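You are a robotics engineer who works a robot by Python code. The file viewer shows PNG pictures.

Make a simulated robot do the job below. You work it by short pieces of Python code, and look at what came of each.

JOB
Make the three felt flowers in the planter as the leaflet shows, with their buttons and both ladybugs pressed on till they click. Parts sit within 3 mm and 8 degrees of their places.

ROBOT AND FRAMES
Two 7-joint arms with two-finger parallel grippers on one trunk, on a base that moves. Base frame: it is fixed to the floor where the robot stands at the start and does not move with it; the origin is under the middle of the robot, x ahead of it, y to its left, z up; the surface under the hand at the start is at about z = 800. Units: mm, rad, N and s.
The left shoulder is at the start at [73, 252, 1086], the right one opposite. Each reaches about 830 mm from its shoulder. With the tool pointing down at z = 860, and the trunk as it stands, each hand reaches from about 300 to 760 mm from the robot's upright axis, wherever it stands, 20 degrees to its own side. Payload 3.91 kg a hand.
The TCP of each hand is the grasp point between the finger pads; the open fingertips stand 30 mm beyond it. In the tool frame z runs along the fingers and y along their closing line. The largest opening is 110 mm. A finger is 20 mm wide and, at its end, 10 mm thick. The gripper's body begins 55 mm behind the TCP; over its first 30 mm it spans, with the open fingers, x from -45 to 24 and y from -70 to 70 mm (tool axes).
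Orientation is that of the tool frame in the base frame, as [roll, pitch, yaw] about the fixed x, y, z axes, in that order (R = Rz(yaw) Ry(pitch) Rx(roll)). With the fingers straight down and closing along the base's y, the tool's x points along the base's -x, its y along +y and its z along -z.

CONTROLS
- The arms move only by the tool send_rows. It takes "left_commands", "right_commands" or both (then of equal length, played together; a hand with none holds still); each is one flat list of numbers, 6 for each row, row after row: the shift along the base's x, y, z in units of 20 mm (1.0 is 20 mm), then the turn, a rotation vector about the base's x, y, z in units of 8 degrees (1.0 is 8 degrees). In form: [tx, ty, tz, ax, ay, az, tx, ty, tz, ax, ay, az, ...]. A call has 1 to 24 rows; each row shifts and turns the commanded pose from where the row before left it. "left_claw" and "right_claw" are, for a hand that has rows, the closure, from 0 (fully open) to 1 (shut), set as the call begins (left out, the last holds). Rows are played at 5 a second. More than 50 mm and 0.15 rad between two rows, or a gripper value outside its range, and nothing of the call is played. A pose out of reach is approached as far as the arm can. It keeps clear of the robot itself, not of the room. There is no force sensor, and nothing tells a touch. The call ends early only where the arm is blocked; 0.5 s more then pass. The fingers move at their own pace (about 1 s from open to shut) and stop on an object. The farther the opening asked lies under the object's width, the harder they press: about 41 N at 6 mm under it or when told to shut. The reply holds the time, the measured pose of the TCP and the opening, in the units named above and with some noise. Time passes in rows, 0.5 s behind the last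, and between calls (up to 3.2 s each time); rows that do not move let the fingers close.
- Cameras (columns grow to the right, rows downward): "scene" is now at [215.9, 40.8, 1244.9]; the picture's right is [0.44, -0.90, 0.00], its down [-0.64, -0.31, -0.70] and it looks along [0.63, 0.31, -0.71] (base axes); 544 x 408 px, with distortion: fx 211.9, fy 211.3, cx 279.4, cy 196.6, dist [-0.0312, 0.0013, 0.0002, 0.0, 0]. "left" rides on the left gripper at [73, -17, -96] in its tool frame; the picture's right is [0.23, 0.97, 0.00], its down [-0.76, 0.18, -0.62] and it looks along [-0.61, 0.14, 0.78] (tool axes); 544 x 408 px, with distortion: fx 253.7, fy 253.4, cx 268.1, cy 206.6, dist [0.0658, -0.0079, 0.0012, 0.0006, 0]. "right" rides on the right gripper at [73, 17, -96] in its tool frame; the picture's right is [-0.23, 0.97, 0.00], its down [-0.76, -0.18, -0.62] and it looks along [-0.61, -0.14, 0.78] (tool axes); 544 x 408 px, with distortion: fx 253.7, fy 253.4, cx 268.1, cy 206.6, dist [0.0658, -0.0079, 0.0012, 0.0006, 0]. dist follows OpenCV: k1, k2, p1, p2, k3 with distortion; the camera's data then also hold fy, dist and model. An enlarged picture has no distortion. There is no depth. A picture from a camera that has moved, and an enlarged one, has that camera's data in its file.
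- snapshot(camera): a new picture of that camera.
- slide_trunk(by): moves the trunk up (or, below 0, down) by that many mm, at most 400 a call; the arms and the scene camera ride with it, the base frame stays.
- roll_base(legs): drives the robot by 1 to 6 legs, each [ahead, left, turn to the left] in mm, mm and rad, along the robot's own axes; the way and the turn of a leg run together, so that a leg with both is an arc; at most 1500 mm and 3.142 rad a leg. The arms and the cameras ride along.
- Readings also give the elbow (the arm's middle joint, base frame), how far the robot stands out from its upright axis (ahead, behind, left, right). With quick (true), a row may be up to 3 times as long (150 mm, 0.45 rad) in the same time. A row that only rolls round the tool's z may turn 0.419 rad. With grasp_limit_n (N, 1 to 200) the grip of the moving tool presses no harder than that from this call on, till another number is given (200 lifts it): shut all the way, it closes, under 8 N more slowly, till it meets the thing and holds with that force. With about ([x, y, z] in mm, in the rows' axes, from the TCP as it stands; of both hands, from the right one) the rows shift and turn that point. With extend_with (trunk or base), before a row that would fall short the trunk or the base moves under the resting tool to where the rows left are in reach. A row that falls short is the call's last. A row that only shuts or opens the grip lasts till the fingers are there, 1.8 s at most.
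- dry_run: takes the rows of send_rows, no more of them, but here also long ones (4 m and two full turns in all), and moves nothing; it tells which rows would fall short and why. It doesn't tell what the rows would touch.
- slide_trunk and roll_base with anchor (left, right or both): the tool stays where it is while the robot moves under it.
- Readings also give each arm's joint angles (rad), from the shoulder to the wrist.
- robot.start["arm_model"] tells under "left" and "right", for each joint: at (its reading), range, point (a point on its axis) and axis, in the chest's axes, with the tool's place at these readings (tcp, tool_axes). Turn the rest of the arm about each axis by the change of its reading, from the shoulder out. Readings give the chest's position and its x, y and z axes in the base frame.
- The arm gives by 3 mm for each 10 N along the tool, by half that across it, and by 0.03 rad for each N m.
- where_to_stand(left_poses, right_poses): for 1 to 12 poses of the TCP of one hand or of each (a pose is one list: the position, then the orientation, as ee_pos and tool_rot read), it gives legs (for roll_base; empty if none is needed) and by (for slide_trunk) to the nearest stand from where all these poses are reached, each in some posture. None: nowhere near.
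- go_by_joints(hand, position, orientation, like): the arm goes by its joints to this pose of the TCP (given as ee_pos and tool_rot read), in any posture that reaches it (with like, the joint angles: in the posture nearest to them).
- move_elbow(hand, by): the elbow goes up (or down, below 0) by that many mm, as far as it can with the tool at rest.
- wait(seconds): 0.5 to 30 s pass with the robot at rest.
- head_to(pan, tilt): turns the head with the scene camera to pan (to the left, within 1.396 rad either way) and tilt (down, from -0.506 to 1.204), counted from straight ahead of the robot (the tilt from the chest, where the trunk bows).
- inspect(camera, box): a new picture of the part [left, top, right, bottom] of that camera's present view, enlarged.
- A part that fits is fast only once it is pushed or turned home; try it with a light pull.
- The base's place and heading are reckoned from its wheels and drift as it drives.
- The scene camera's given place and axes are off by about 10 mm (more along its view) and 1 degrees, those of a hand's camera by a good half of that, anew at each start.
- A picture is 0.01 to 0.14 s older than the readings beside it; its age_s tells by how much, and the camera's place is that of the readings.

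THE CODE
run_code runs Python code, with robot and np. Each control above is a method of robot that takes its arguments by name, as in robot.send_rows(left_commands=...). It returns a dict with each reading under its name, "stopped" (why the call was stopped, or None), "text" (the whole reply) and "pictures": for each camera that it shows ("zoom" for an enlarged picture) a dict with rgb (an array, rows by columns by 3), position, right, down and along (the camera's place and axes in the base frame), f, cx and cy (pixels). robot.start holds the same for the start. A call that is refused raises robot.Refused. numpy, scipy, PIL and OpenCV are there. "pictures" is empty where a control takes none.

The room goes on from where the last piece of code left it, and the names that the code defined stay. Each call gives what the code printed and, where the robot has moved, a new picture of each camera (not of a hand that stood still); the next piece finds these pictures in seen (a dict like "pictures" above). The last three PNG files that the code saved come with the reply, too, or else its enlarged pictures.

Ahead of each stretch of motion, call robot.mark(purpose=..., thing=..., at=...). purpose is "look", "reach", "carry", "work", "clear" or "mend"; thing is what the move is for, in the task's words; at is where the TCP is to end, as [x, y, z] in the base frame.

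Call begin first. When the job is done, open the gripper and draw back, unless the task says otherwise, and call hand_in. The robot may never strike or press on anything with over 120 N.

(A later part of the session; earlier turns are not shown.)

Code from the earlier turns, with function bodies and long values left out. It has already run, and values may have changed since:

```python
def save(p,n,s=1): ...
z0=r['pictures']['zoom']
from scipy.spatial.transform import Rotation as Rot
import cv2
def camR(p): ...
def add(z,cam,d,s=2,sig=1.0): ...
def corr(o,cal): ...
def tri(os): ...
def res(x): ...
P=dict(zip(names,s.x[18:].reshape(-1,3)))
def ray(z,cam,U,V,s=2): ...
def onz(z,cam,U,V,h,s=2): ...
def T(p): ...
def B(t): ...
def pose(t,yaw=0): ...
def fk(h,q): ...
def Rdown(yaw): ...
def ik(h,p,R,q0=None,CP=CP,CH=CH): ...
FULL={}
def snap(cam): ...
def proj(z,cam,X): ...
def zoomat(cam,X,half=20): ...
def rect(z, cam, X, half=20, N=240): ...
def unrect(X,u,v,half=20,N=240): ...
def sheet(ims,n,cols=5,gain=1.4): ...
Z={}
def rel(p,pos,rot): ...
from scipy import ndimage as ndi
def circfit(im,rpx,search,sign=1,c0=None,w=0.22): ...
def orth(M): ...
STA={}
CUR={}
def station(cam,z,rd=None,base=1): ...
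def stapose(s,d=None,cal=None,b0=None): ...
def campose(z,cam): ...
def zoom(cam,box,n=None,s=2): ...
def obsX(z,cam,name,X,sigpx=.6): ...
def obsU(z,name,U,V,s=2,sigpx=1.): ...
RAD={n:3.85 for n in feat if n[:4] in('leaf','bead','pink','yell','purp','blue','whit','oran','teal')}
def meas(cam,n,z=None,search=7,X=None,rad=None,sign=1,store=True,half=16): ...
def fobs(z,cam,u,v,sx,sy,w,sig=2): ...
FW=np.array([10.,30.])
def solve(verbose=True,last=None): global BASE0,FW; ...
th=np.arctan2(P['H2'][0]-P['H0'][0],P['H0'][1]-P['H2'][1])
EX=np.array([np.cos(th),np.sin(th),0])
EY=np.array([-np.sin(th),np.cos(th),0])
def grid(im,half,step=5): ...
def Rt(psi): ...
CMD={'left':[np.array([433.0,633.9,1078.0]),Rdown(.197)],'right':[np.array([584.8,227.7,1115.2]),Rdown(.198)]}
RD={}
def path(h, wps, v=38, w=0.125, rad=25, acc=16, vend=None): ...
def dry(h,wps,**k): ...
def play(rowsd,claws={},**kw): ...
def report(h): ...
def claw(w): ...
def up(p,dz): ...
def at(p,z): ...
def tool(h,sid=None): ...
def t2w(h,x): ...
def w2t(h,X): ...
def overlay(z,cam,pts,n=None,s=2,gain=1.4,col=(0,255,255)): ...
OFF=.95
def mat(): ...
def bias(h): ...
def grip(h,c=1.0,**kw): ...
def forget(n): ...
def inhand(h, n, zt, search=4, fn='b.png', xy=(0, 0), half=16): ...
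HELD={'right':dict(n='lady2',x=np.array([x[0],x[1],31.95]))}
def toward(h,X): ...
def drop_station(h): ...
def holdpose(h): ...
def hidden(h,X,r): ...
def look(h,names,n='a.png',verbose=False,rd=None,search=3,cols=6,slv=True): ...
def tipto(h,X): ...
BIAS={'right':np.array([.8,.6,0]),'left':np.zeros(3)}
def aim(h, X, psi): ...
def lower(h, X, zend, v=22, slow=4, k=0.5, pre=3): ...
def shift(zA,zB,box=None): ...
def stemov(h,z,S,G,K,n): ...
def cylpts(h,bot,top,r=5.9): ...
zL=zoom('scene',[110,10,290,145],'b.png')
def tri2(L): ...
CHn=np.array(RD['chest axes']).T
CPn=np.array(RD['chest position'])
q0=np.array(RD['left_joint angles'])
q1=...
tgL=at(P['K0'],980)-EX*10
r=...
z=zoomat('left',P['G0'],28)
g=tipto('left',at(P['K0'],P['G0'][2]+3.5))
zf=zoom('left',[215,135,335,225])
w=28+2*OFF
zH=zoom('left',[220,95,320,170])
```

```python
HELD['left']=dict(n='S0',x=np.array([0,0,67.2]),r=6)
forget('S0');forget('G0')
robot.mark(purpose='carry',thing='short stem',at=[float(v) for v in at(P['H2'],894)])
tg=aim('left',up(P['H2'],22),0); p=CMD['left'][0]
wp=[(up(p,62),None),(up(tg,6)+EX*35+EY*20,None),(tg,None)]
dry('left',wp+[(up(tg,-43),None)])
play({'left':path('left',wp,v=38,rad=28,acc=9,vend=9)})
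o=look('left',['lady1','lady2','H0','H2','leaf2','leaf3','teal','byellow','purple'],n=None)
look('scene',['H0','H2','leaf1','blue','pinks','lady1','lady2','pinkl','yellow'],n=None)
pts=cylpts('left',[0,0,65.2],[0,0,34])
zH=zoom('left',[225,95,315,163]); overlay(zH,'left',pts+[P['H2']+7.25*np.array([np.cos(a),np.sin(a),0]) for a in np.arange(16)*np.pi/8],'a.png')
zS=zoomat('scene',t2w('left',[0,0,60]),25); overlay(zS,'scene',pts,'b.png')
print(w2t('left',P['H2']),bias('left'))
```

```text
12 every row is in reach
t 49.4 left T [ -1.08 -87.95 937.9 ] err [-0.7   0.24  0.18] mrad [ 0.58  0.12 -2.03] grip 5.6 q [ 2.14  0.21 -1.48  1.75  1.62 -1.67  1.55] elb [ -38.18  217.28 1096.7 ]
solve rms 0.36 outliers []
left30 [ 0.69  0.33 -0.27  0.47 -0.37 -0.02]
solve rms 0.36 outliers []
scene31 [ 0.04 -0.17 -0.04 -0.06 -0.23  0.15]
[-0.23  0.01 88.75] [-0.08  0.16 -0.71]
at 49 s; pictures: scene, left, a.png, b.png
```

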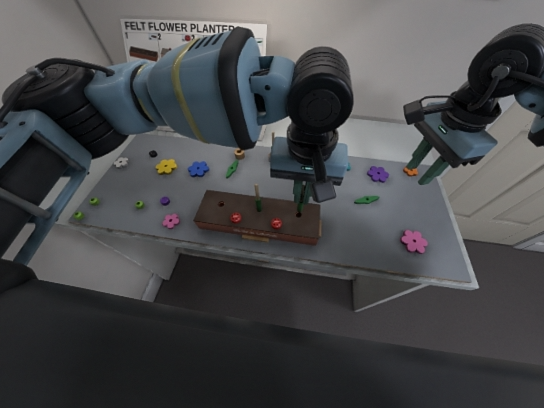

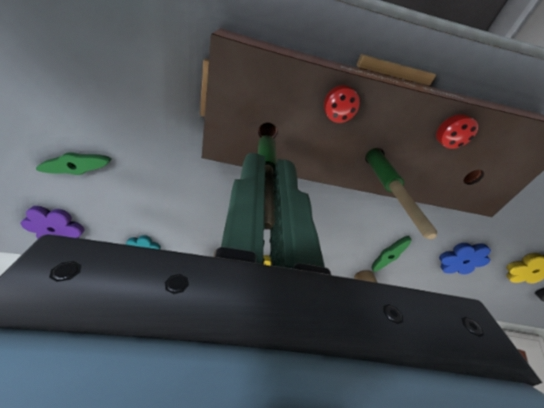

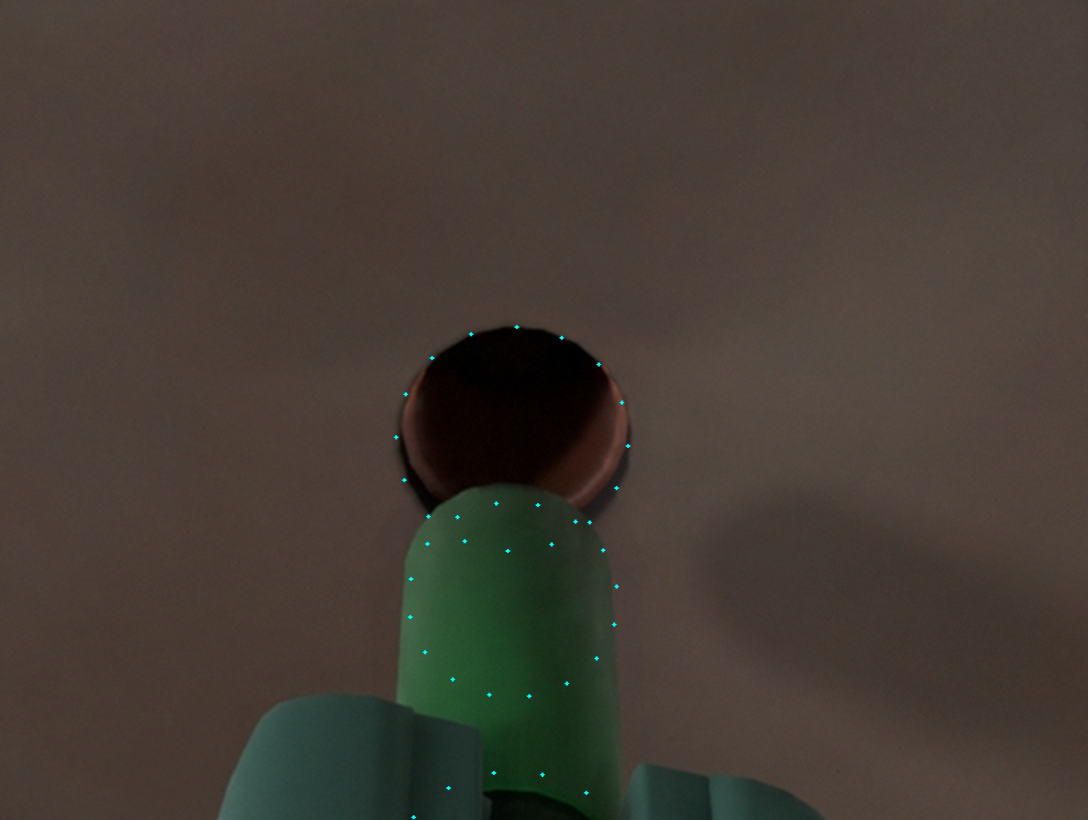

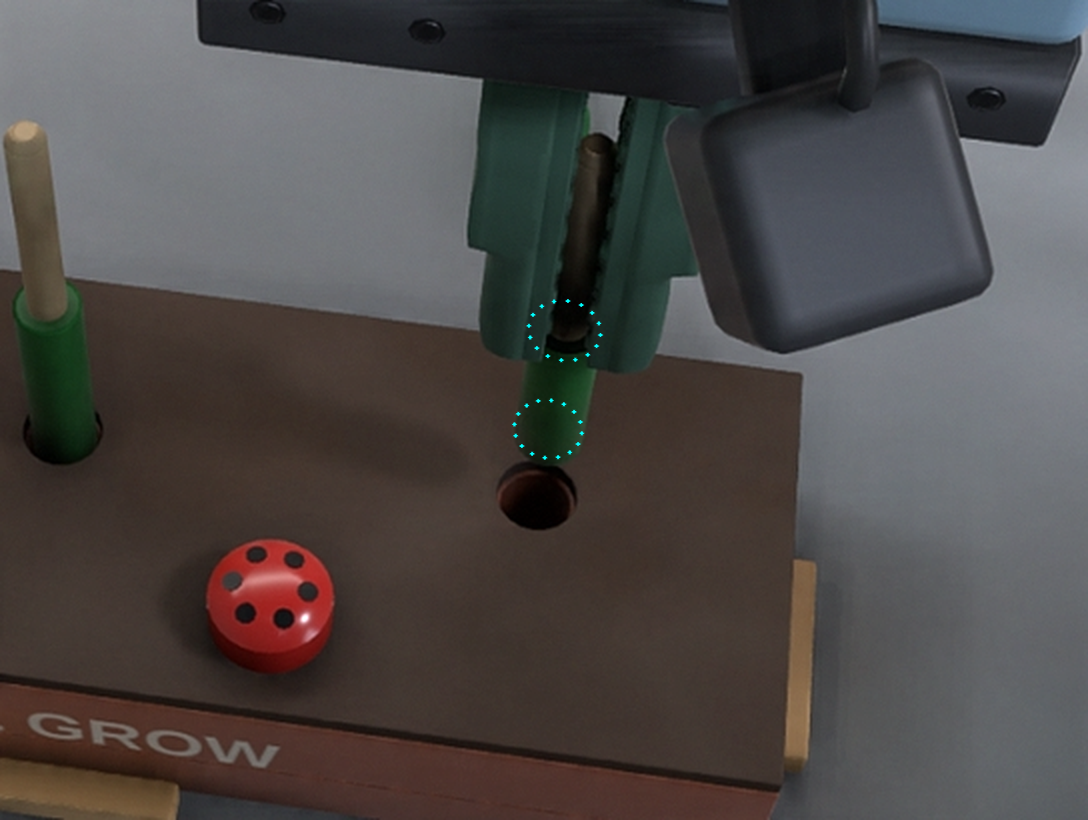

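```python
HELD['left']['x']=np.array([.5,-.25,67.7])
play({'left':lower('left',P['H2'],P['H1'][2]-22.8,slow=6,k=.7)})
o=look('left',['lady1','lady2','H0','leaf3','teal','purple'],n=None)
print(T(t2w('left',HELD['left']['x']))-T(P['H2']),bias('left'),'shoulder',T(t2w('left',[0,0,34])))
zH=zoom('left',[220,105,320,180],'a.png')
```

```text
t 51.2 left T [ -0.39 -88.38 894.9 ] err [-0.57 -0.44  1.21] mrad [-1.95  1.65 -2.03] grip 5.6 q [ 2.08  0.22 -1.54  1.76  1.55 -1.6   1.54] elb [ -36.68  218.82 1076.8 ]
solve rms 0.36 outliers []
left32 [-0.16  0.29  0.26  0.15  0.04  0.53]
[ -0.85   0.47 -21.27] [-0.77  0.56  0.94] shoulder [ -0.43 -87.34 860.63]
at 51 s; pictures: scene, left, a.png
```

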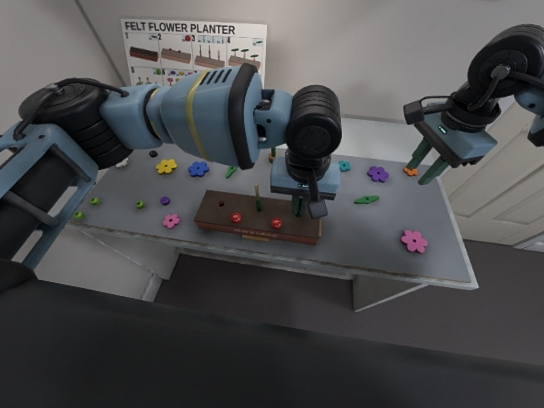

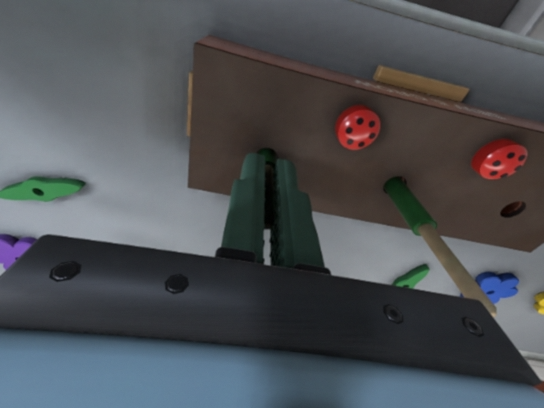

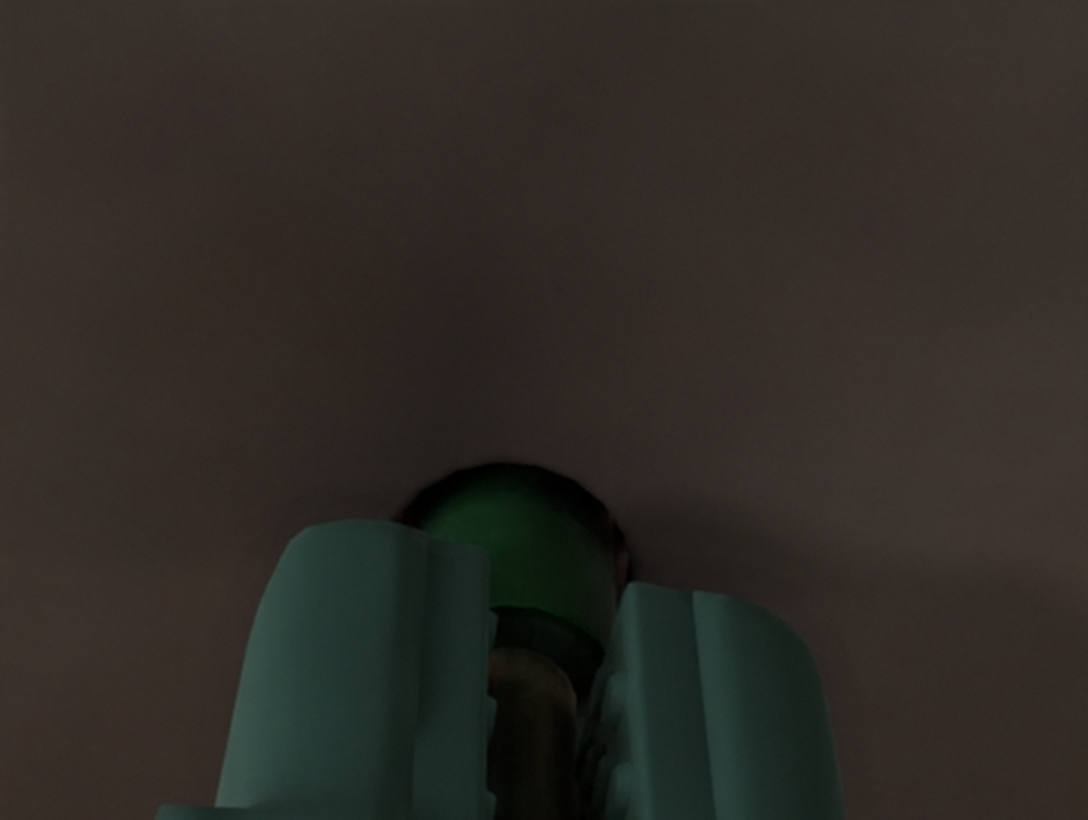

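```python
robot.mark(purpose='clear',thing='short stem',at=[float(v) for v in up(CMD['left'][0],60)])
grip('left',claw(28)); HELD.pop('left')
BIAS['left']=np.array([0,.3,-.5])
g=at(P['K1'],P['G1'][2]+33.5)-BIAS['left']; p=CMD['left'][0]
robot.mark(purpose='reach',thing='medium stem',at=[float(v) for v in g])
play({'left':path('left',[(at(p,962),None),(at(g,962),None),(g,None)],v=38,rad=22,vend=6)})
look('left',['leaf1','byellow','blue','leaf2','teal'],n=None); print(w2t('left',P['G1']),w2t('left',P['K1']))
grip('left')
look('left',['leaf1','byellow','blue','leaf2','teal'],n=None); print(w2t('left',P['G1']),w2t('left',P['K1']),tool('left')[0][2]-812.3)
zH=zoom('left',[220,95,320,170]); stemov('left',zH,P['S1'],P['G1'],P['K1'],'b.png')
```

```text
t 52.1 left T [  0.86 -87.08 894.3 ] err [0.43 1.06 0.61] mrad [ 1.76 -0.67 -0.03] grip 27.7 q [ 2.08  0.22 -1.54  1.76  1.54 -1.6   1.54] elb [ -39.66  220.36 1076.5 ]
t 55.1 left T [191.    -1.34 894.4 ] err [ 0.49 -0.4  -1.01] mrad [ 1.76 -0.67 -0.03] grip 27.7 q [ 2.09  0.18 -1.53  1.03  1.53 -1.59  0.84] elb [ -37.86  206.94 1080.1 ]
solve rms 0.36 outliers []
left33 [-0.18  0.14 -0.14  0.25  0.3  -0.38]
[-0.31  0.76 32.8 ] [ 0.25  0.63 64.52]
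t 55.8 left T [190.91  -1.22 894.6 ] err [ 0.39 -0.3  -0.81] mrad [ 2.93 -1.46 -2.03] grip 5.8 q [ 2.09  0.18 -1.53  1.03  1.53 -1.59  0.84] elb [ -37.87  206.95 1080.1 ]
solve rms 0.35 outliers []
left34 [-0.19  0.09 -0.16 -0.04  0.18  0.33]
[-0.37  0.67 33.01] [ 0.21  0.52 64.72] 82.10000257115553
at 56 s; pictures: scene, left, b.png
```

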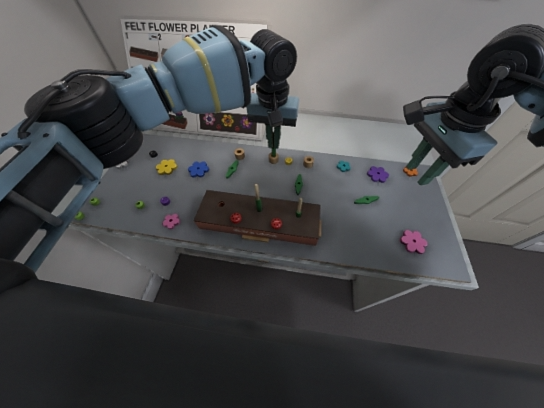

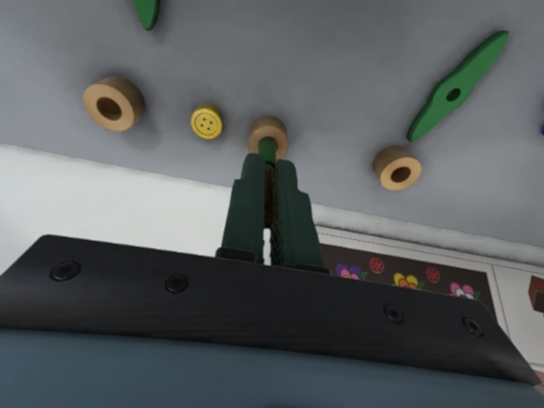

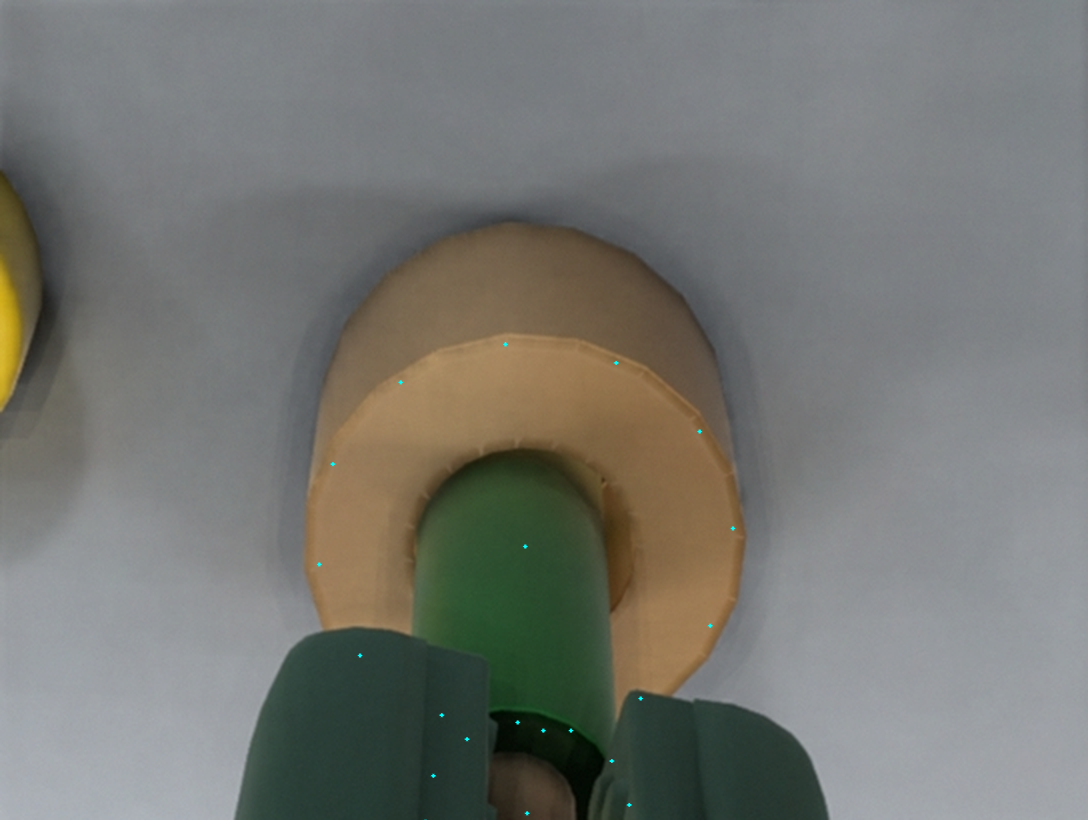

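```python
HELD['left']=dict(n='S1',x=np.array([.3,-.2,82.1]),r=6)
forget('S1');forget('G1')
robot.mark(purpose='carry',thing='medium stem',at=[float(v) for v in at(P['H0'],908)])
tg=aim('left',up(P['H0'],22),0); p=CMD['left'][0]
wp=[(up(p,62),None),(up(tg,6)+EX*35-EY*10,None),(tg,None)]
play({'left':path('left',wp,v=38,rad=28,acc=9,vend=9)})
o=look('left',['lady1','lady2','H0','leaf1','leaf2','pinks','bpurple','blue','yellow'],n=None)
pts=cylpts('left',[.3,-.2,80.6],[0,0,33])
zH=zoom('left',[225,95,315,163]); overlay(zH,'left',pts+[P['H0']+7.25*np.array([np.cos(a),np.sin(a),0]) for a in np.arange(16)*np.pi/8],'a.png')
print(w2t('left',P['H0']),bias('left'))
```

```text
t 58.4 left T [  0.35  88.24 950.9 ] err [-0.11  0.37 -1.86] mrad [ 2.93 -1.45 -0.03] grip 5.8 q [ 2.13  0.73 -1.42  2.05  1.66 -1.71  1.33] elb [-101.15  378.41 1095.9 ]
solve rms 0.35 outliers []
left35 [ 0.31  0.25  0.41 -0.01 -0.48 -0.22]
[  0.32  -0.77 103.3 ] [-0.21  0.73 -1.29]
at 58 s; pictures: scene, left, a.png
```

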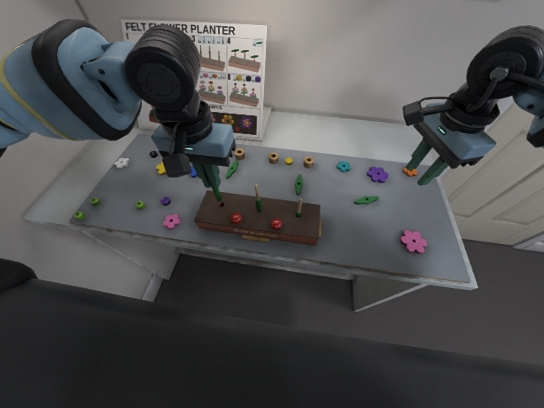

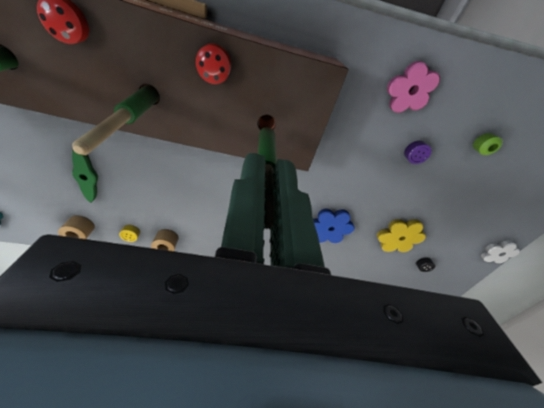

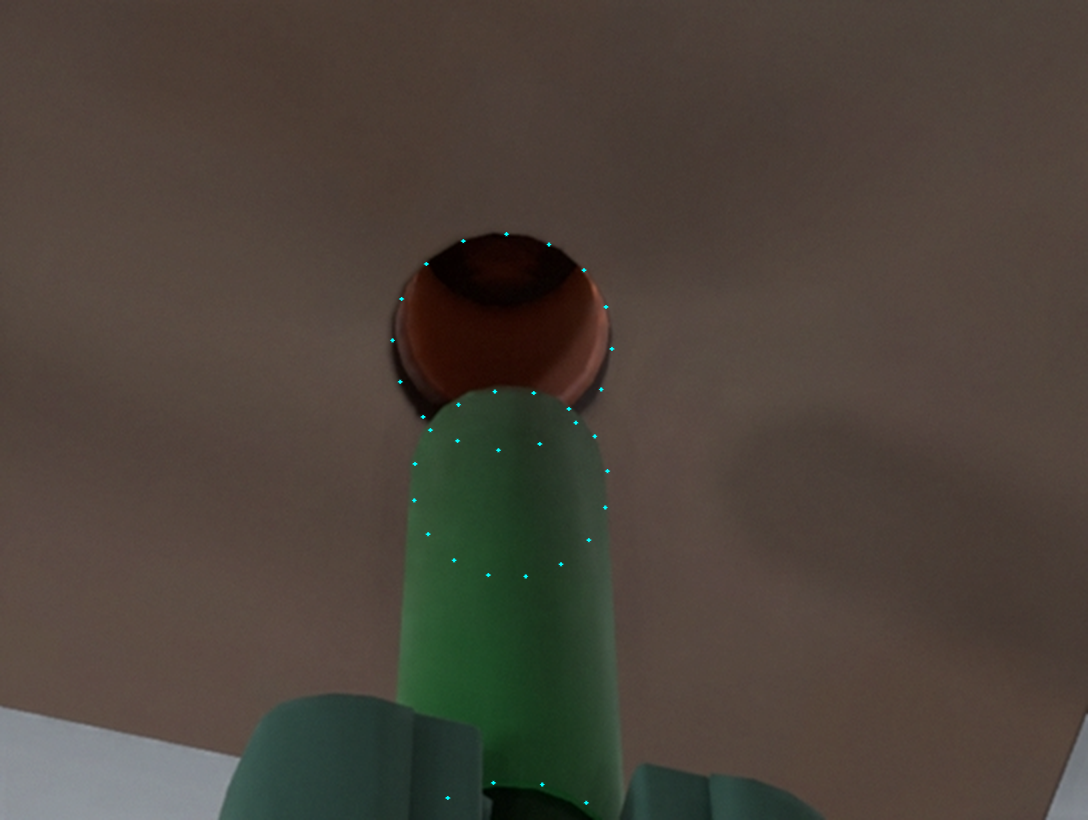

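```python
HELD['left']['x']=np.array([.5,-.35,82.1])
play({'left':lower('left',P['H0'],P['H1'][2]-22.6,slow=6,k=.7)})
o=look('left',['lady1','lady2','leaf1','leaf2','pinks','bpurple','blue','yellow','beadA'],n=None)
print(T(t2w('left',HELD['left']['x']))-T(P['H0']),bias('left'),'shoulder',T(t2w('left',[0,0,33])))
def petal_angle(z,cam,X,k,half=38):
    # turn of a leaf (k=2) or flower (k=5,6) from its top face's outline: 0 = a petal or tip pointing right
    N=380; im=rect(z,cam,X,half,N).astype(float); s=2*half/N; c=(N-1)/2
    A=np.radians(np.arange(0,360,.5)); ring=lambda r:np.stack([ndi.map_coordinates(im[...,j],[c-r/s*np.sin(A),c+r/s*np.cos(A)],order=1) for j in range(3)],1)
    ref=np.median(ring(5.5),0); rs={2:np.arange(22,32,1.),5:np.arange(15,18.1,.5),6:np.arange(20,26,1.)}[k]
    m=sum(np.exp(-(np.linalg.norm(ring(r)-ref,axis=1)/(.13*np.linalg.norm(ref)))**2) for r in rs)
    return np.degrees(np.angle((m*np.exp(1j*k*A)).sum()))/k
KF=dict(leaf1=2,leaf2=2,leaf3=2,pinkl=6,yellow=6,purple=6,white=5,orange=5,pinks=5)
ANG={n:petal_angle(Z['big',n],'scene',P[n],k) for n,k in KF.items()}; print(ANG)
```

```text
t 60.3 left T [ -0.46  88.54 909.3 ] err [-1.22  0.69  0.59] mrad [ 0.39  6.2  -2.04] grip 5.8 q [ 2.06  0.74 -1.48  2.06  1.58 -1.64  1.32] elb [-101.67  381.2  1080.5 ]
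solve rms 0.35 outliers []
left36 [ 0.56 -0.53  0.37 -0.01 -0.43  0.19]
[ -0.83  -0.45 -21.01] [-0.59  0.08  0.5 ] shoulder [  0.04  87.78 876.21]
{'leaf1': np.float64(78.34414693578226), 'leaf2': np.float64(-89.09358350425269), 'leaf3': np.float64(20.903173335653115), 'pinkl': np.float64(-0.06479842663914341), 'yellow': np.float64(12.086101068894727), 'purple': np.float64(0.25642866388627705), 'white': np.float64(-15.560607273062363), 'orange': np.float64(35.48949580969603), 'pinks': np.float64(2.354527412465406)}
at 60 s; pictures: scene, left, 335_zoom.png, 336_zoom.png, 337_zoom.png
```

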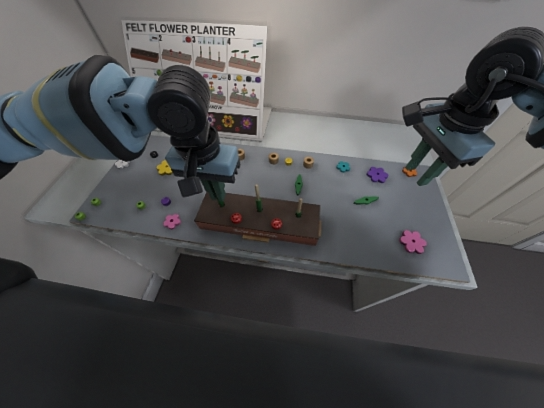

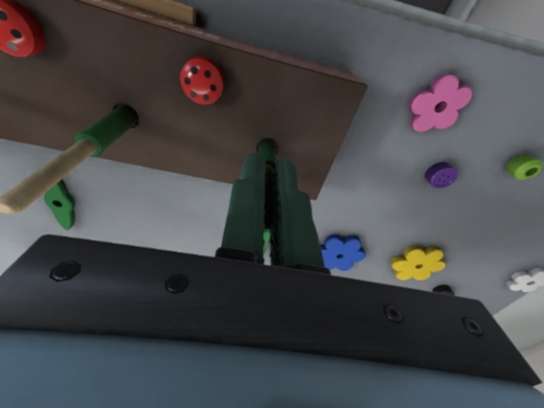

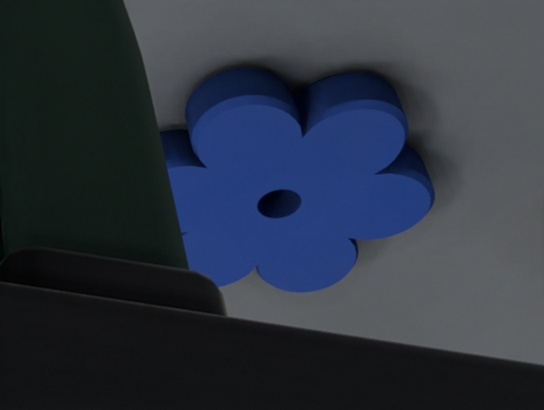

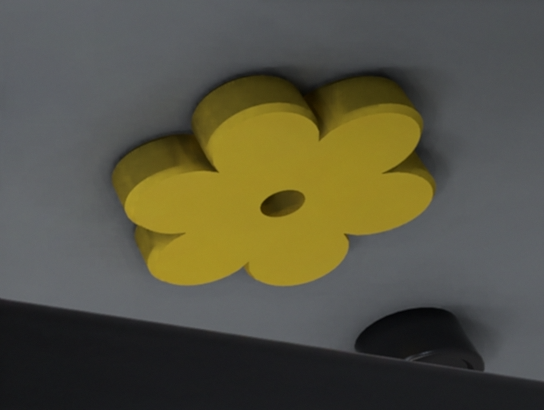

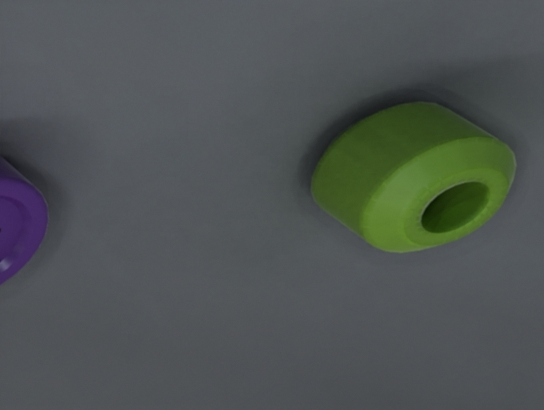

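```python
TH=dict(leaf=8.3,bead=16.4,large=9.4,small=8.35,button=10.05)
def kind(n): return 'leaf' if n[:4]=='leaf' else 'bead' if n[:4]=='bead' else 'large' if n in('pinkl','yellow','purple') else 'small' if n in('white','orange','pinks') else 'button'
ALL=['lady1','lady2','leaf1','leaf2','leaf3','beadA','beadB','beadC','pinkl','yellow','purple','blue','white','orange','pinks','teal','bpurple','bblack','byellow']
GONE=set()
def marks(h,k=6,extra=()):
    # the nearest parts still lying that this camera can see
    F=FULL[h]; c=campose(F,h)[0]
    return sorted([n for n in ALL if n not in GONE],key=lambda n:np.linalg.norm(P[n]-CMD[h][0]))[:k]+list(extra)
def blocked(cam,X,r=5):
    # is X hidden behind a stem or what sits on it?
    c=campose(FULL[cam],cam)[0]; L=c+np.linspace(0,.995,600)[:,None]*(X-c)
    for i in range(3):
        d=np.hypot(*(L[:,:2]-P[f'H{i}'][:2]).T)
        if ((L[:,2]<SH[i]+54)&(d<6+r)).any() or ((L[:,2]>SH[i])&(L[:,2]<SH[i]+STACK[i])&(d<34+r)).any(): return True
    return False
SH=[875.9,891.0,860.8]; STACK=[0,0,0]
def look(h,names,n='a.png',verbose=False,rd=None,search=3,cols=6,slv=True):
    F=snap(h); station(h,F,(rd or RD) if h!='scene' else None); F['sid']=CUR[h]; ims=[]; out={}
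    for nm in names:
        if nm in GONE: continue
        if h!='scene':
            u=proj(F,h,P[nm])[0]
            if not(12<u[0]<532 and 12<u[1]<290) or hidden(h,P[nm],RAD.get(nm,6)): continue
        if nm[0]!='T' and blocked(h,P[nm]): continue
        m=meas(h,nm,search=search)
        if m is None: continue
        out[nm]=m; ims.append((m['im'][0],cv2.resize(m['im'][1],(150,150),interpolation=cv2.INTER_AREA)))
    if ims and n: sheet(ims,n,8)
    if slv: solve(verbose,last=1)
    return out
def gpose(h,n,tip=1.8): return at(P[n],P[n][2]-TH[kind(n)]+30+tip)-BIAS[h]
def take(h,n,tol=2.5):
    o=look(h,marks(h,5)); x=w2t(h,P[n]); gap=x[2]+TH[kind(n)]-30; print('part in tool',x,'tip gap',gap,'bias',bias(h))
    assert np.hypot(*x[:2])<tol and .5<gap<3.2
    grip(h); look(h,[],slv=False); y,m=inhand(h,n,x[2]); print('in hand',y,m['r'],m['ok'],m['ang'])
    HELD[h]=dict(n=n,x=np.array([y[0],y[1],x[2]+TH[kind(n)]]),zt=x[2],r={'leaf':12,'bead':9,'large':29,'small':20,'button':11}[kind(n)]); forget(n); GONE.add(n)
robot.mark(purpose='clear',thing='medium stem',at=[float(v) for v in up(CMD['left'][0],55)])
grip('left',claw(34)); HELD.pop('left')
BIAS['left']=np.array([-.1,.3,-.8])
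g=gpose('left','leaf1'); p=CMD['left'][0]; ps=ANG['leaf1']-90
robot.mark(purpose='reach',thing='leaf',at=[float(v) for v in g])
play({'left':path('left',[(at(p,968),None),(at(g,930),Rt(ps)),(g,None)],v=38,rad=24,vend=6)})
take('left','leaf1')
```

```text
t 60.9 left T [  1.75  88.26 907.7 ] err [ 0.98  0.89 -1.01] mrad [ 2.93 -1.45 -1.03] grip 33.9 q [ 2.06  0.74 -1.49  2.06  1.57 -1.64  1.32] elb [-102.34  380.29 1080.4 ]
t 63.6 left T [137.09 107.67 840.2 ] err [-0.6   0.73 -0.93] mrad [ 1.59 -0.01  2.22] grip 33.9 q [ 1.97  0.57 -1.53  1.48  1.46 -1.53  0.7 ] elb [ -76.54  330.86 1047.2 ]
solve rms 0.35 outliers []
left37 [ 0.34 -0.15  0.87  0.46 -0.41 -0.41]
part in tool [ 0.3  -0.06 23.68] tip gap 1.9845976031282682 bias [ 0.19  0.4  -0.69]
t 64.4 left T [137.   107.59 840.2 ] err [-0.7   0.63 -0.93] mrad [ 1.59 -0.01  2.22] grip 19.8 q [ 1.97  0.57 -1.53  1.48  1.46 -1.53  0.7 ] elb [ -76.52  330.85 1047.2 ]
in hand [ 0.27 -0.2  23.68] 3.96661689313977 True None
at 64 s; pictures: scene, left, a.png, b.png
```

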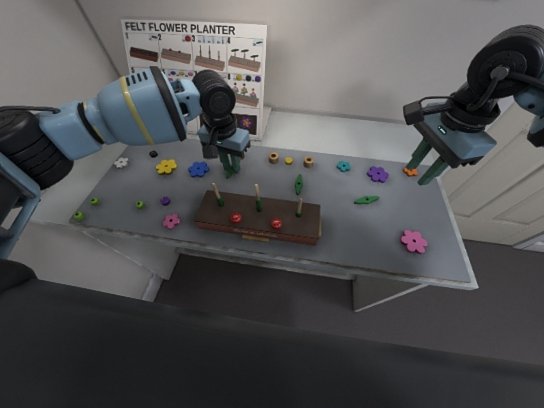

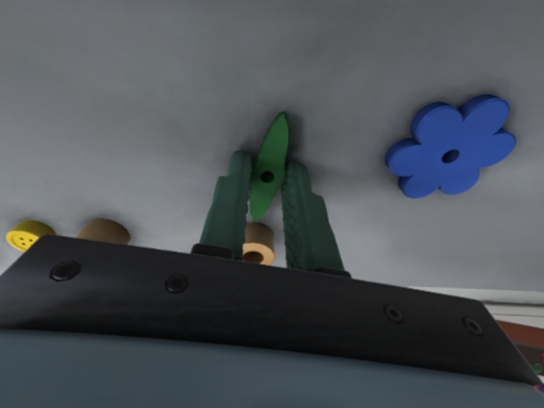

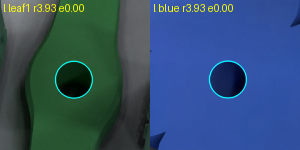

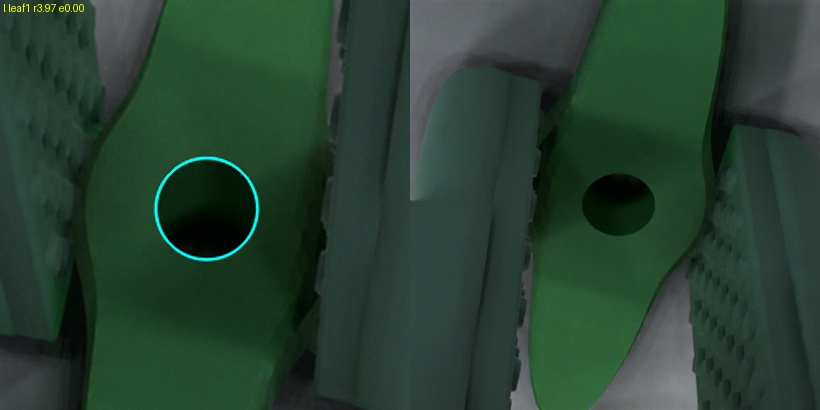

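```python
look('scene',['H0','H2','leaf2','leaf3','teal','pinks','lady1','lady2','pinkl','yellow','bpurple','beadA','purple'],n=None)
ims=[];ZT={}
for i in range(3):
    P[f'T{i}']=at(P[f'H{i}'],SH[i]+47.8); z=zoomat('scene',P[f'T{i}']); ZT[i]=z
    ims.append((f'T{i}',grid(rect(z,'scene',P[f'T{i}'],8,380),8,2)))
for i in range(3):
    X=at(P[f'H{i}'],SH[i]); ims.append((f'G{i}',grid(rect(ZT[i],'scene',X,8,380),8,2)))
sheet(ims,'a.png',3)
```

```text
solve rms 0.34 outliers []
scene39 [ 0.15 -0.13 -0.   -0.01  0.06  0.16]
at 64 s; pictures: a.png
```

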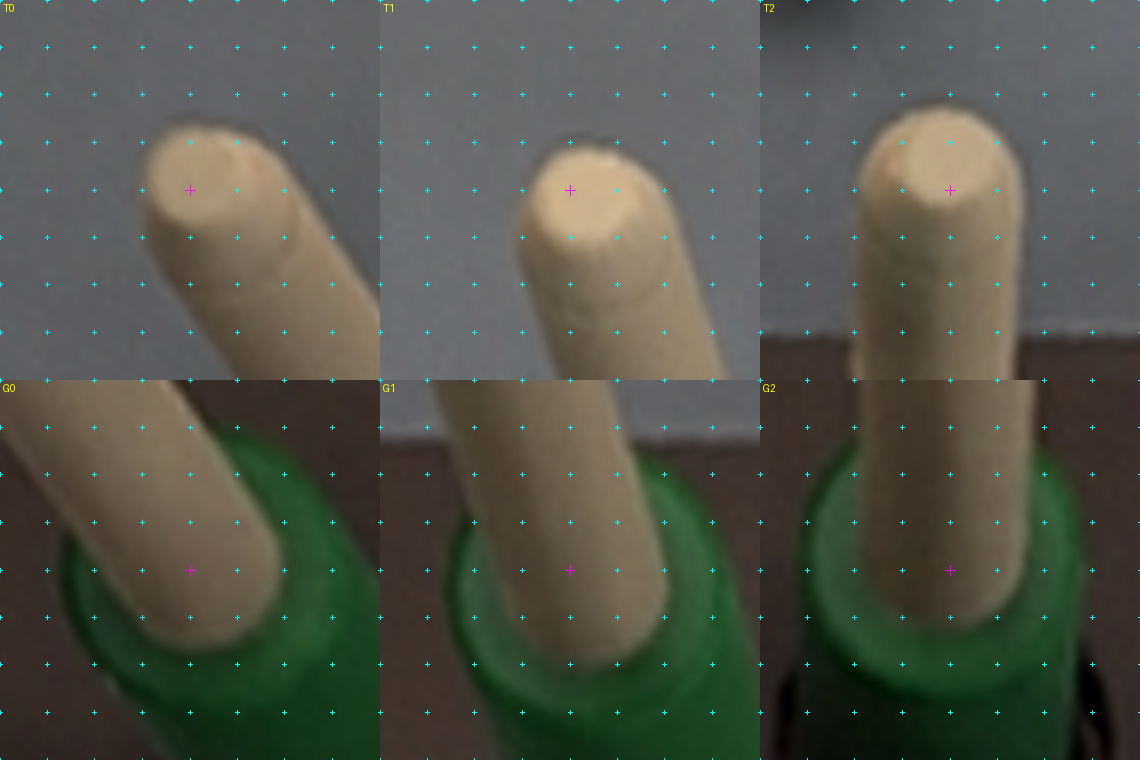

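```python
ROD=48.5
def tipmeas(cam,i,z=None,fn=None,upd=True):
    X=at(P[f'T{i}'],SH[i]+ROD); z=z or zoomat(cam,X,12); im=rect(z,cam,X,8,240); s=16/240
    c,r,e=circfit(im,2.1/s,2.8/s,-1,w=.25); Y=unrect(X,*c,8,240); im=im.copy(); cv2.circle(im,(int(c[0]*16),int(c[1]*16)),int(r*16),(0,255,255),1,cv2.LINE_AA,4)
    ok=abs(r*s-2.1)<.25 and e*s<.1
    print(cam,f'T{i}',T(Y)-T(at(P[f'H{i}'],0)),'r %.2f e %.2f'%(r*s,e*s),ok)
    if upd and ok: P[f'T{i}']=Y
    return (f'{cam} T{i}',im)
sheet([tipmeas('scene',i,ZT[i]) for i in range(3)],'c.png')
def turn_in_hand(h,k):
    X=t2w(h,[*HELD[h]['x'][:2],HELD[h]['zt']]); z=zoomat(h,X,42); return petal_angle(z,h,X,k)
def psi_of(h): return np.degrees(np.arctan2(-CMD[h][1][1,0],-CMD[h][1][0,0])-th)
a=turn_in_hand('left',2); print('leaf angle',a,psi_of('left'))
psp=psi_of('left')+35-a
def carry(h,i,psp,gap=5,lift=None,via=None,thing='',v=38):
    tg=aim(h,up(P[f'T{i}'],gap),psp); p=CMD[h][0]
    robot.mark(purpose='carry',thing=thing,at=[float(x) for x in at(tg,SH[i]+STACK[i]+HELD[h]['x'][2])])
    d=(p-tg)*[1,1,0]; L=np.linalg.norm(d); d/=L
    wp=[(up(p,lift or 60),None)]+(via or [])+[(up(tg,16)+d*min(55,L*.4),Rt(psp)),(up(tg,9),None),(tg,None)]
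    return play({h:np.r_[path(h,wp,v=v,rad=22,acc=14,vend=6),np.zeros((1,6))]})
def check(h,i,extra=('H0','H2')[:0]):
    look(h,marks(h,9),n='a.png'); hd=HELD[h]
    y,m=inhand(h,hd['n'],hd['zt'],xy=hd['x'][:2],fn=None); print('in hand',y,'r %.2f'%m['r'],m['ok'],m['ang'])
    if m['ok']: hd['x'][:2]=y[:2]
    print('part minus tip',T(t2w(h,hd['x']))-T(P[f'T{i}']),'bias',bias(h))
def sceneview(h,i,fn='b.png',half=30):
    look('scene',['lady1','lady2','leaf2','leaf3','teal','pinks','pinkl','yellow','blue','beadA','purple'][:0],n=None,slv=False); CUR['scene']=SCN; FULL['scene']['sid']=SCN
    X=t2w(h,HELD[h]['x']) if h in HELD else at(P[f'T{i}'],SH[i]+25); z=zoomat('scene',X,half); pts=[P[f'T{i}']]
    if h in HELD: pts+=[t2w(h,np.array([*HELD[h]['x'][:2],HELD[h]['zt']])+3.95*np.array([np.cos(a),np.sin(a),0])) for a in np.arange(8)*np.pi/4]
    overlay(z,'scene',pts,fn); return z
SCN=CUR['scene']
carry('left',0,psp,lift=85,thing='leaf')
check('left',0); print(turn_in_hand('left',2)); z=sceneview('left',0)
```

```text
scene T0 [  0.07  -0.81 924.4 ] r 2.14 e 0.08 True
scene T1 [ -0.8   -0.73 939.5 ] r 2.00 e 0.05 True
scene T2 [  0.9    0.23 909.3 ] r 2.03 e 0.08 True
leaf angle -65.24579205750615 -11.655853064217759
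t 69.1 left T [ -0.2   86.01 962.2 ] err [-0.02 -1.12  0.02] mrad [ 1.43 -2.38 -4.22] grip 19.8 q [ 2.18  0.72 -1.44  2.05  1.7  -1.71  2.88] elb [-100.96  375.83 1104.8 ]
solve rms 0.34 outliers []
left40 [-0.18 -0.02  0.3   0.27  0.09 -0.11]
in hand [ 0.29 -0.19 23.68] r 3.98 True None
part minus tip [-0.16 -0.6   5.37] bias [-0.14 -0.31 -0.43]
21.224281768177953
at 69 s; pictures: scene, left, c.png, a.png, b.png
```

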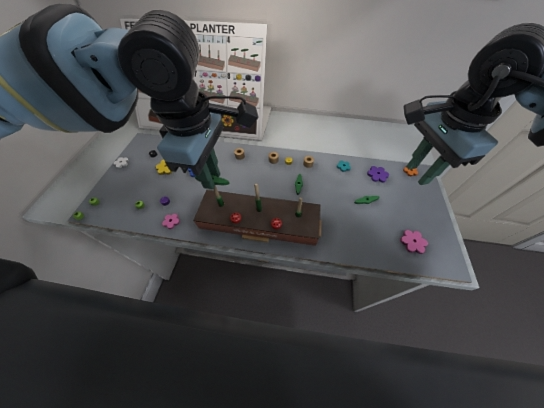

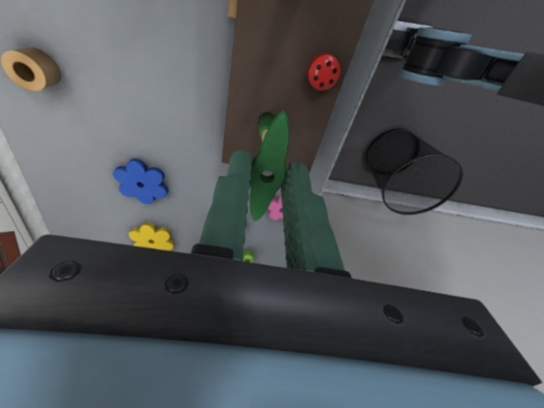

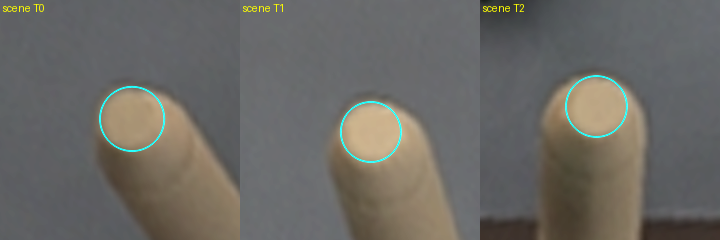

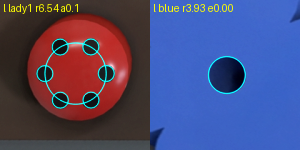

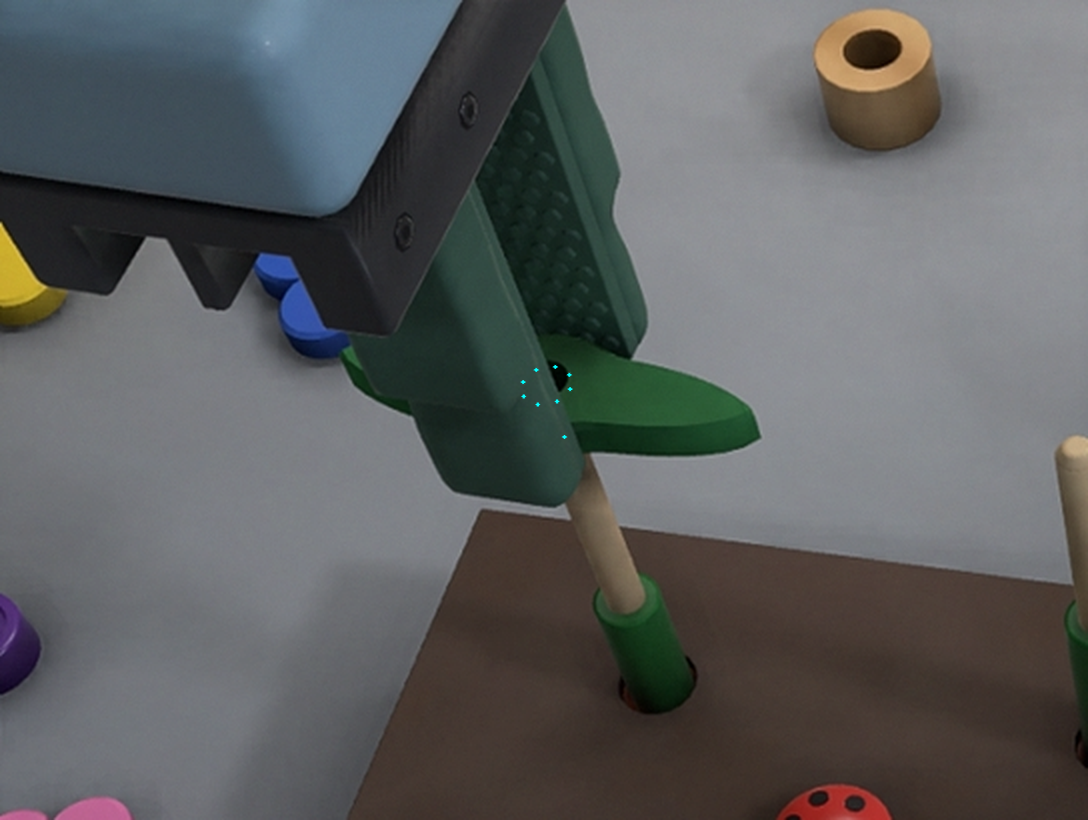

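```python
look('scene',['H2','leaf2','leaf3','teal','pinks','lady1','lady2','pinkl','bpurple','beadA','purple','byellow'],n=None)
h='left'; z=zoomat('scene',t2w(h,[0,0,24]),15); w=19.8+2*OFF
pts=[t2w(h,np.array([*HELD[h]['x'][:2],HELD[h]['zt']])+3.97*np.array([np.cos(a),np.sin(a),0])) for a in np.arange(12)*np.pi/6]+list(t2w(h,[[sx*FW[0],sy*w/2,zz] for sx in(1,-1) for sy in (1,-1) for zz in (30,20,10,0)]))+[P['T0'],P['T1']]
overlay(z,'scene',pts,'a.png',gain=1.8)
zz=zoom('left',[215,95,335,230]); overlay(zz,'left',[t2w(h,np.array([*HELD[h]['x'][:2],HELD[h]['zt']])+[sx*34,0,0]) for sx in (1,-1)]+[at(P['T0'],z_)+3.5*np.array([np.cos(a),np.sin(a),0]) for a in np.arange(12)*np.pi/6 for z_ in (SH[0],SH[0]+ROD)]+[P['H0']+7.25*np.array([np.cos(a),np.sin(a),0]) for a in np.arange(12)*np.pi/6],'b.png')
```

```text
solve rms 0.34 outliers []
scene42 [ 0.12 -0.12 -0.   -0.02 -0.01  0.17]
at 69 s; pictures: a.png, b.png
```

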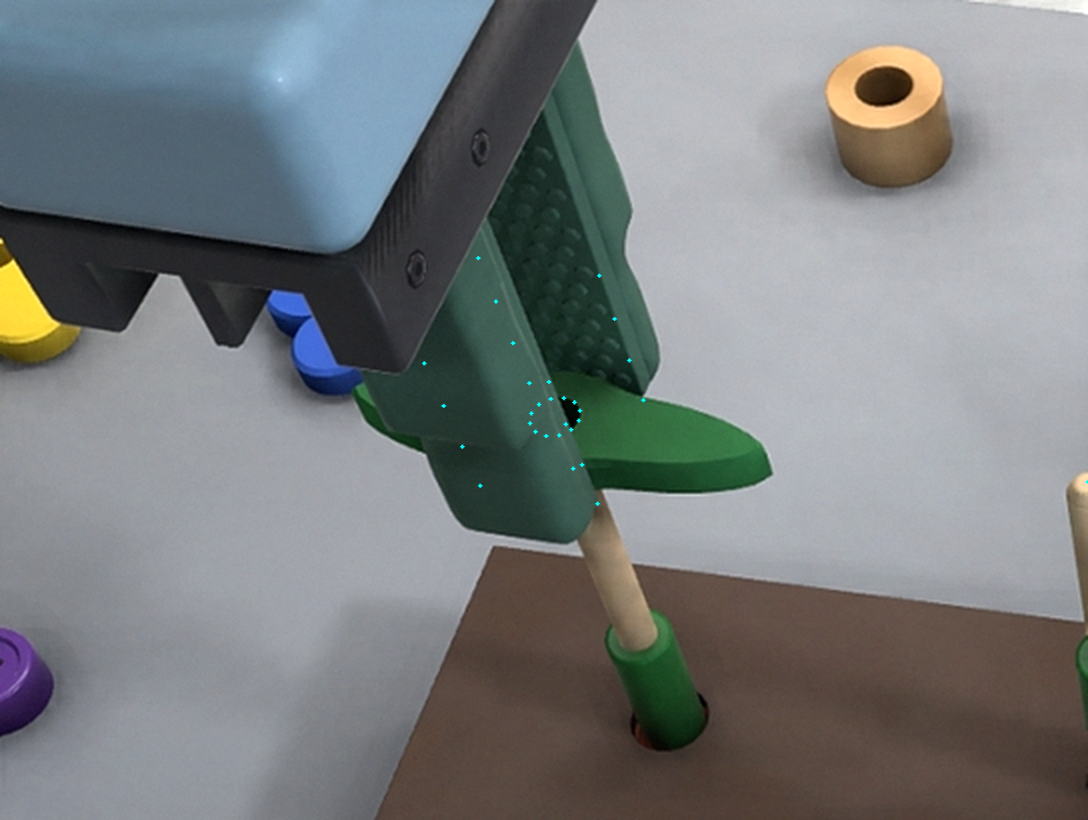

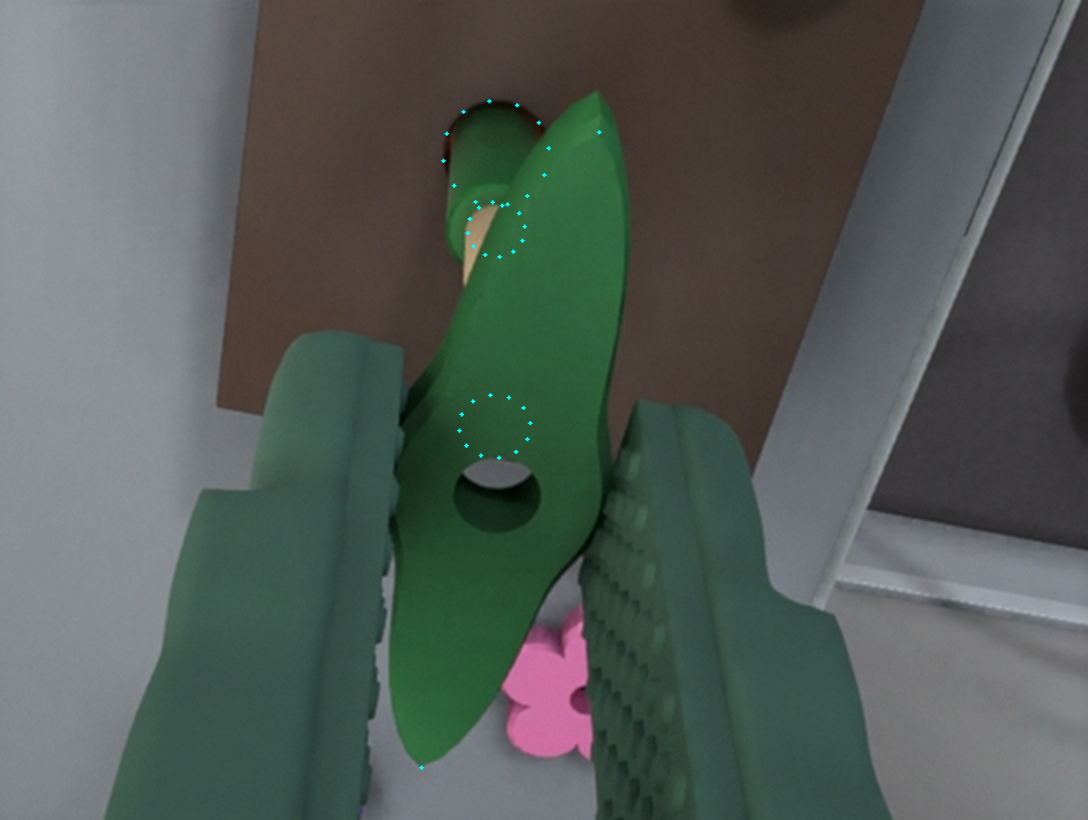

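```python
P['T0']=at(P['H0'],SH[0]+ROD)+EX*.1-EY*.4
robot.mark(purpose='mend',thing='leaf',at=[float(v) for v in CMD['left'][0]])
play({'left':np.r_[path('left',[(CMD['left'][0],Rt(-55))],v=38,w=.28,acc=12),np.zeros((1,6))]})
check('left',0)
def sceneview(h,i,fn='b.png',half=15):
    look('scene',sorted([n for n in ALL if n not in GONE],key=lambda n:-abs(T(P[n])[1]-(400 if h=='left' else -400)))[:7],n=None)
    X=t2w(h,HELD[h]['x']) if h in HELD else at(P[f'T{i}'],SH[i]+25); z=zoomat('scene',X,half); pts=[P[f'T{i}']]+[at(P[f'T{i}'],SH[i]+STACK[i])+3.5*np.array([np.cos(a),np.sin(a),0]) for a in np.arange(8)*np.pi/4]
    if h in HELD: pts+=[t2w(h,np.array([*HELD[h]['x'][:2],HELD[h]['zt']])+3.95*np.array([np.cos(a),np.sin(a),0])) for a in np.arange(8)*np.pi/4]
    overlay(z,'scene',pts,fn); return z
z=sceneview('left',0)
```

```text
t 72.1 left T [ -0.5   85.65 961.9 ] err [-0.22 -1.52 -0.28] mrad [ 1.12  0.31 -0.29] grip 19.8 q [ 2.12  0.72 -1.37  2.05  1.68 -1.76  0.38] elb [ -97.86  372.55 1093.  ]
solve rms 0.33 outliers []
left43 [ 0.33  0.42 -0.16  0.67 -0.09  1.16]
in hand [ 0.29 -0.18 23.68] r 3.96 True None
part minus tip [-0.57 -1.15  5.13] bias [ 0.12 -0.82 -0.67]
solve rms 0.33 outliers []
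scene44 [ 0.15 -0.11 -0.09 -0.1   0.05  0.18]
at 72 s; pictures: scene, left, a.png, b.png
```

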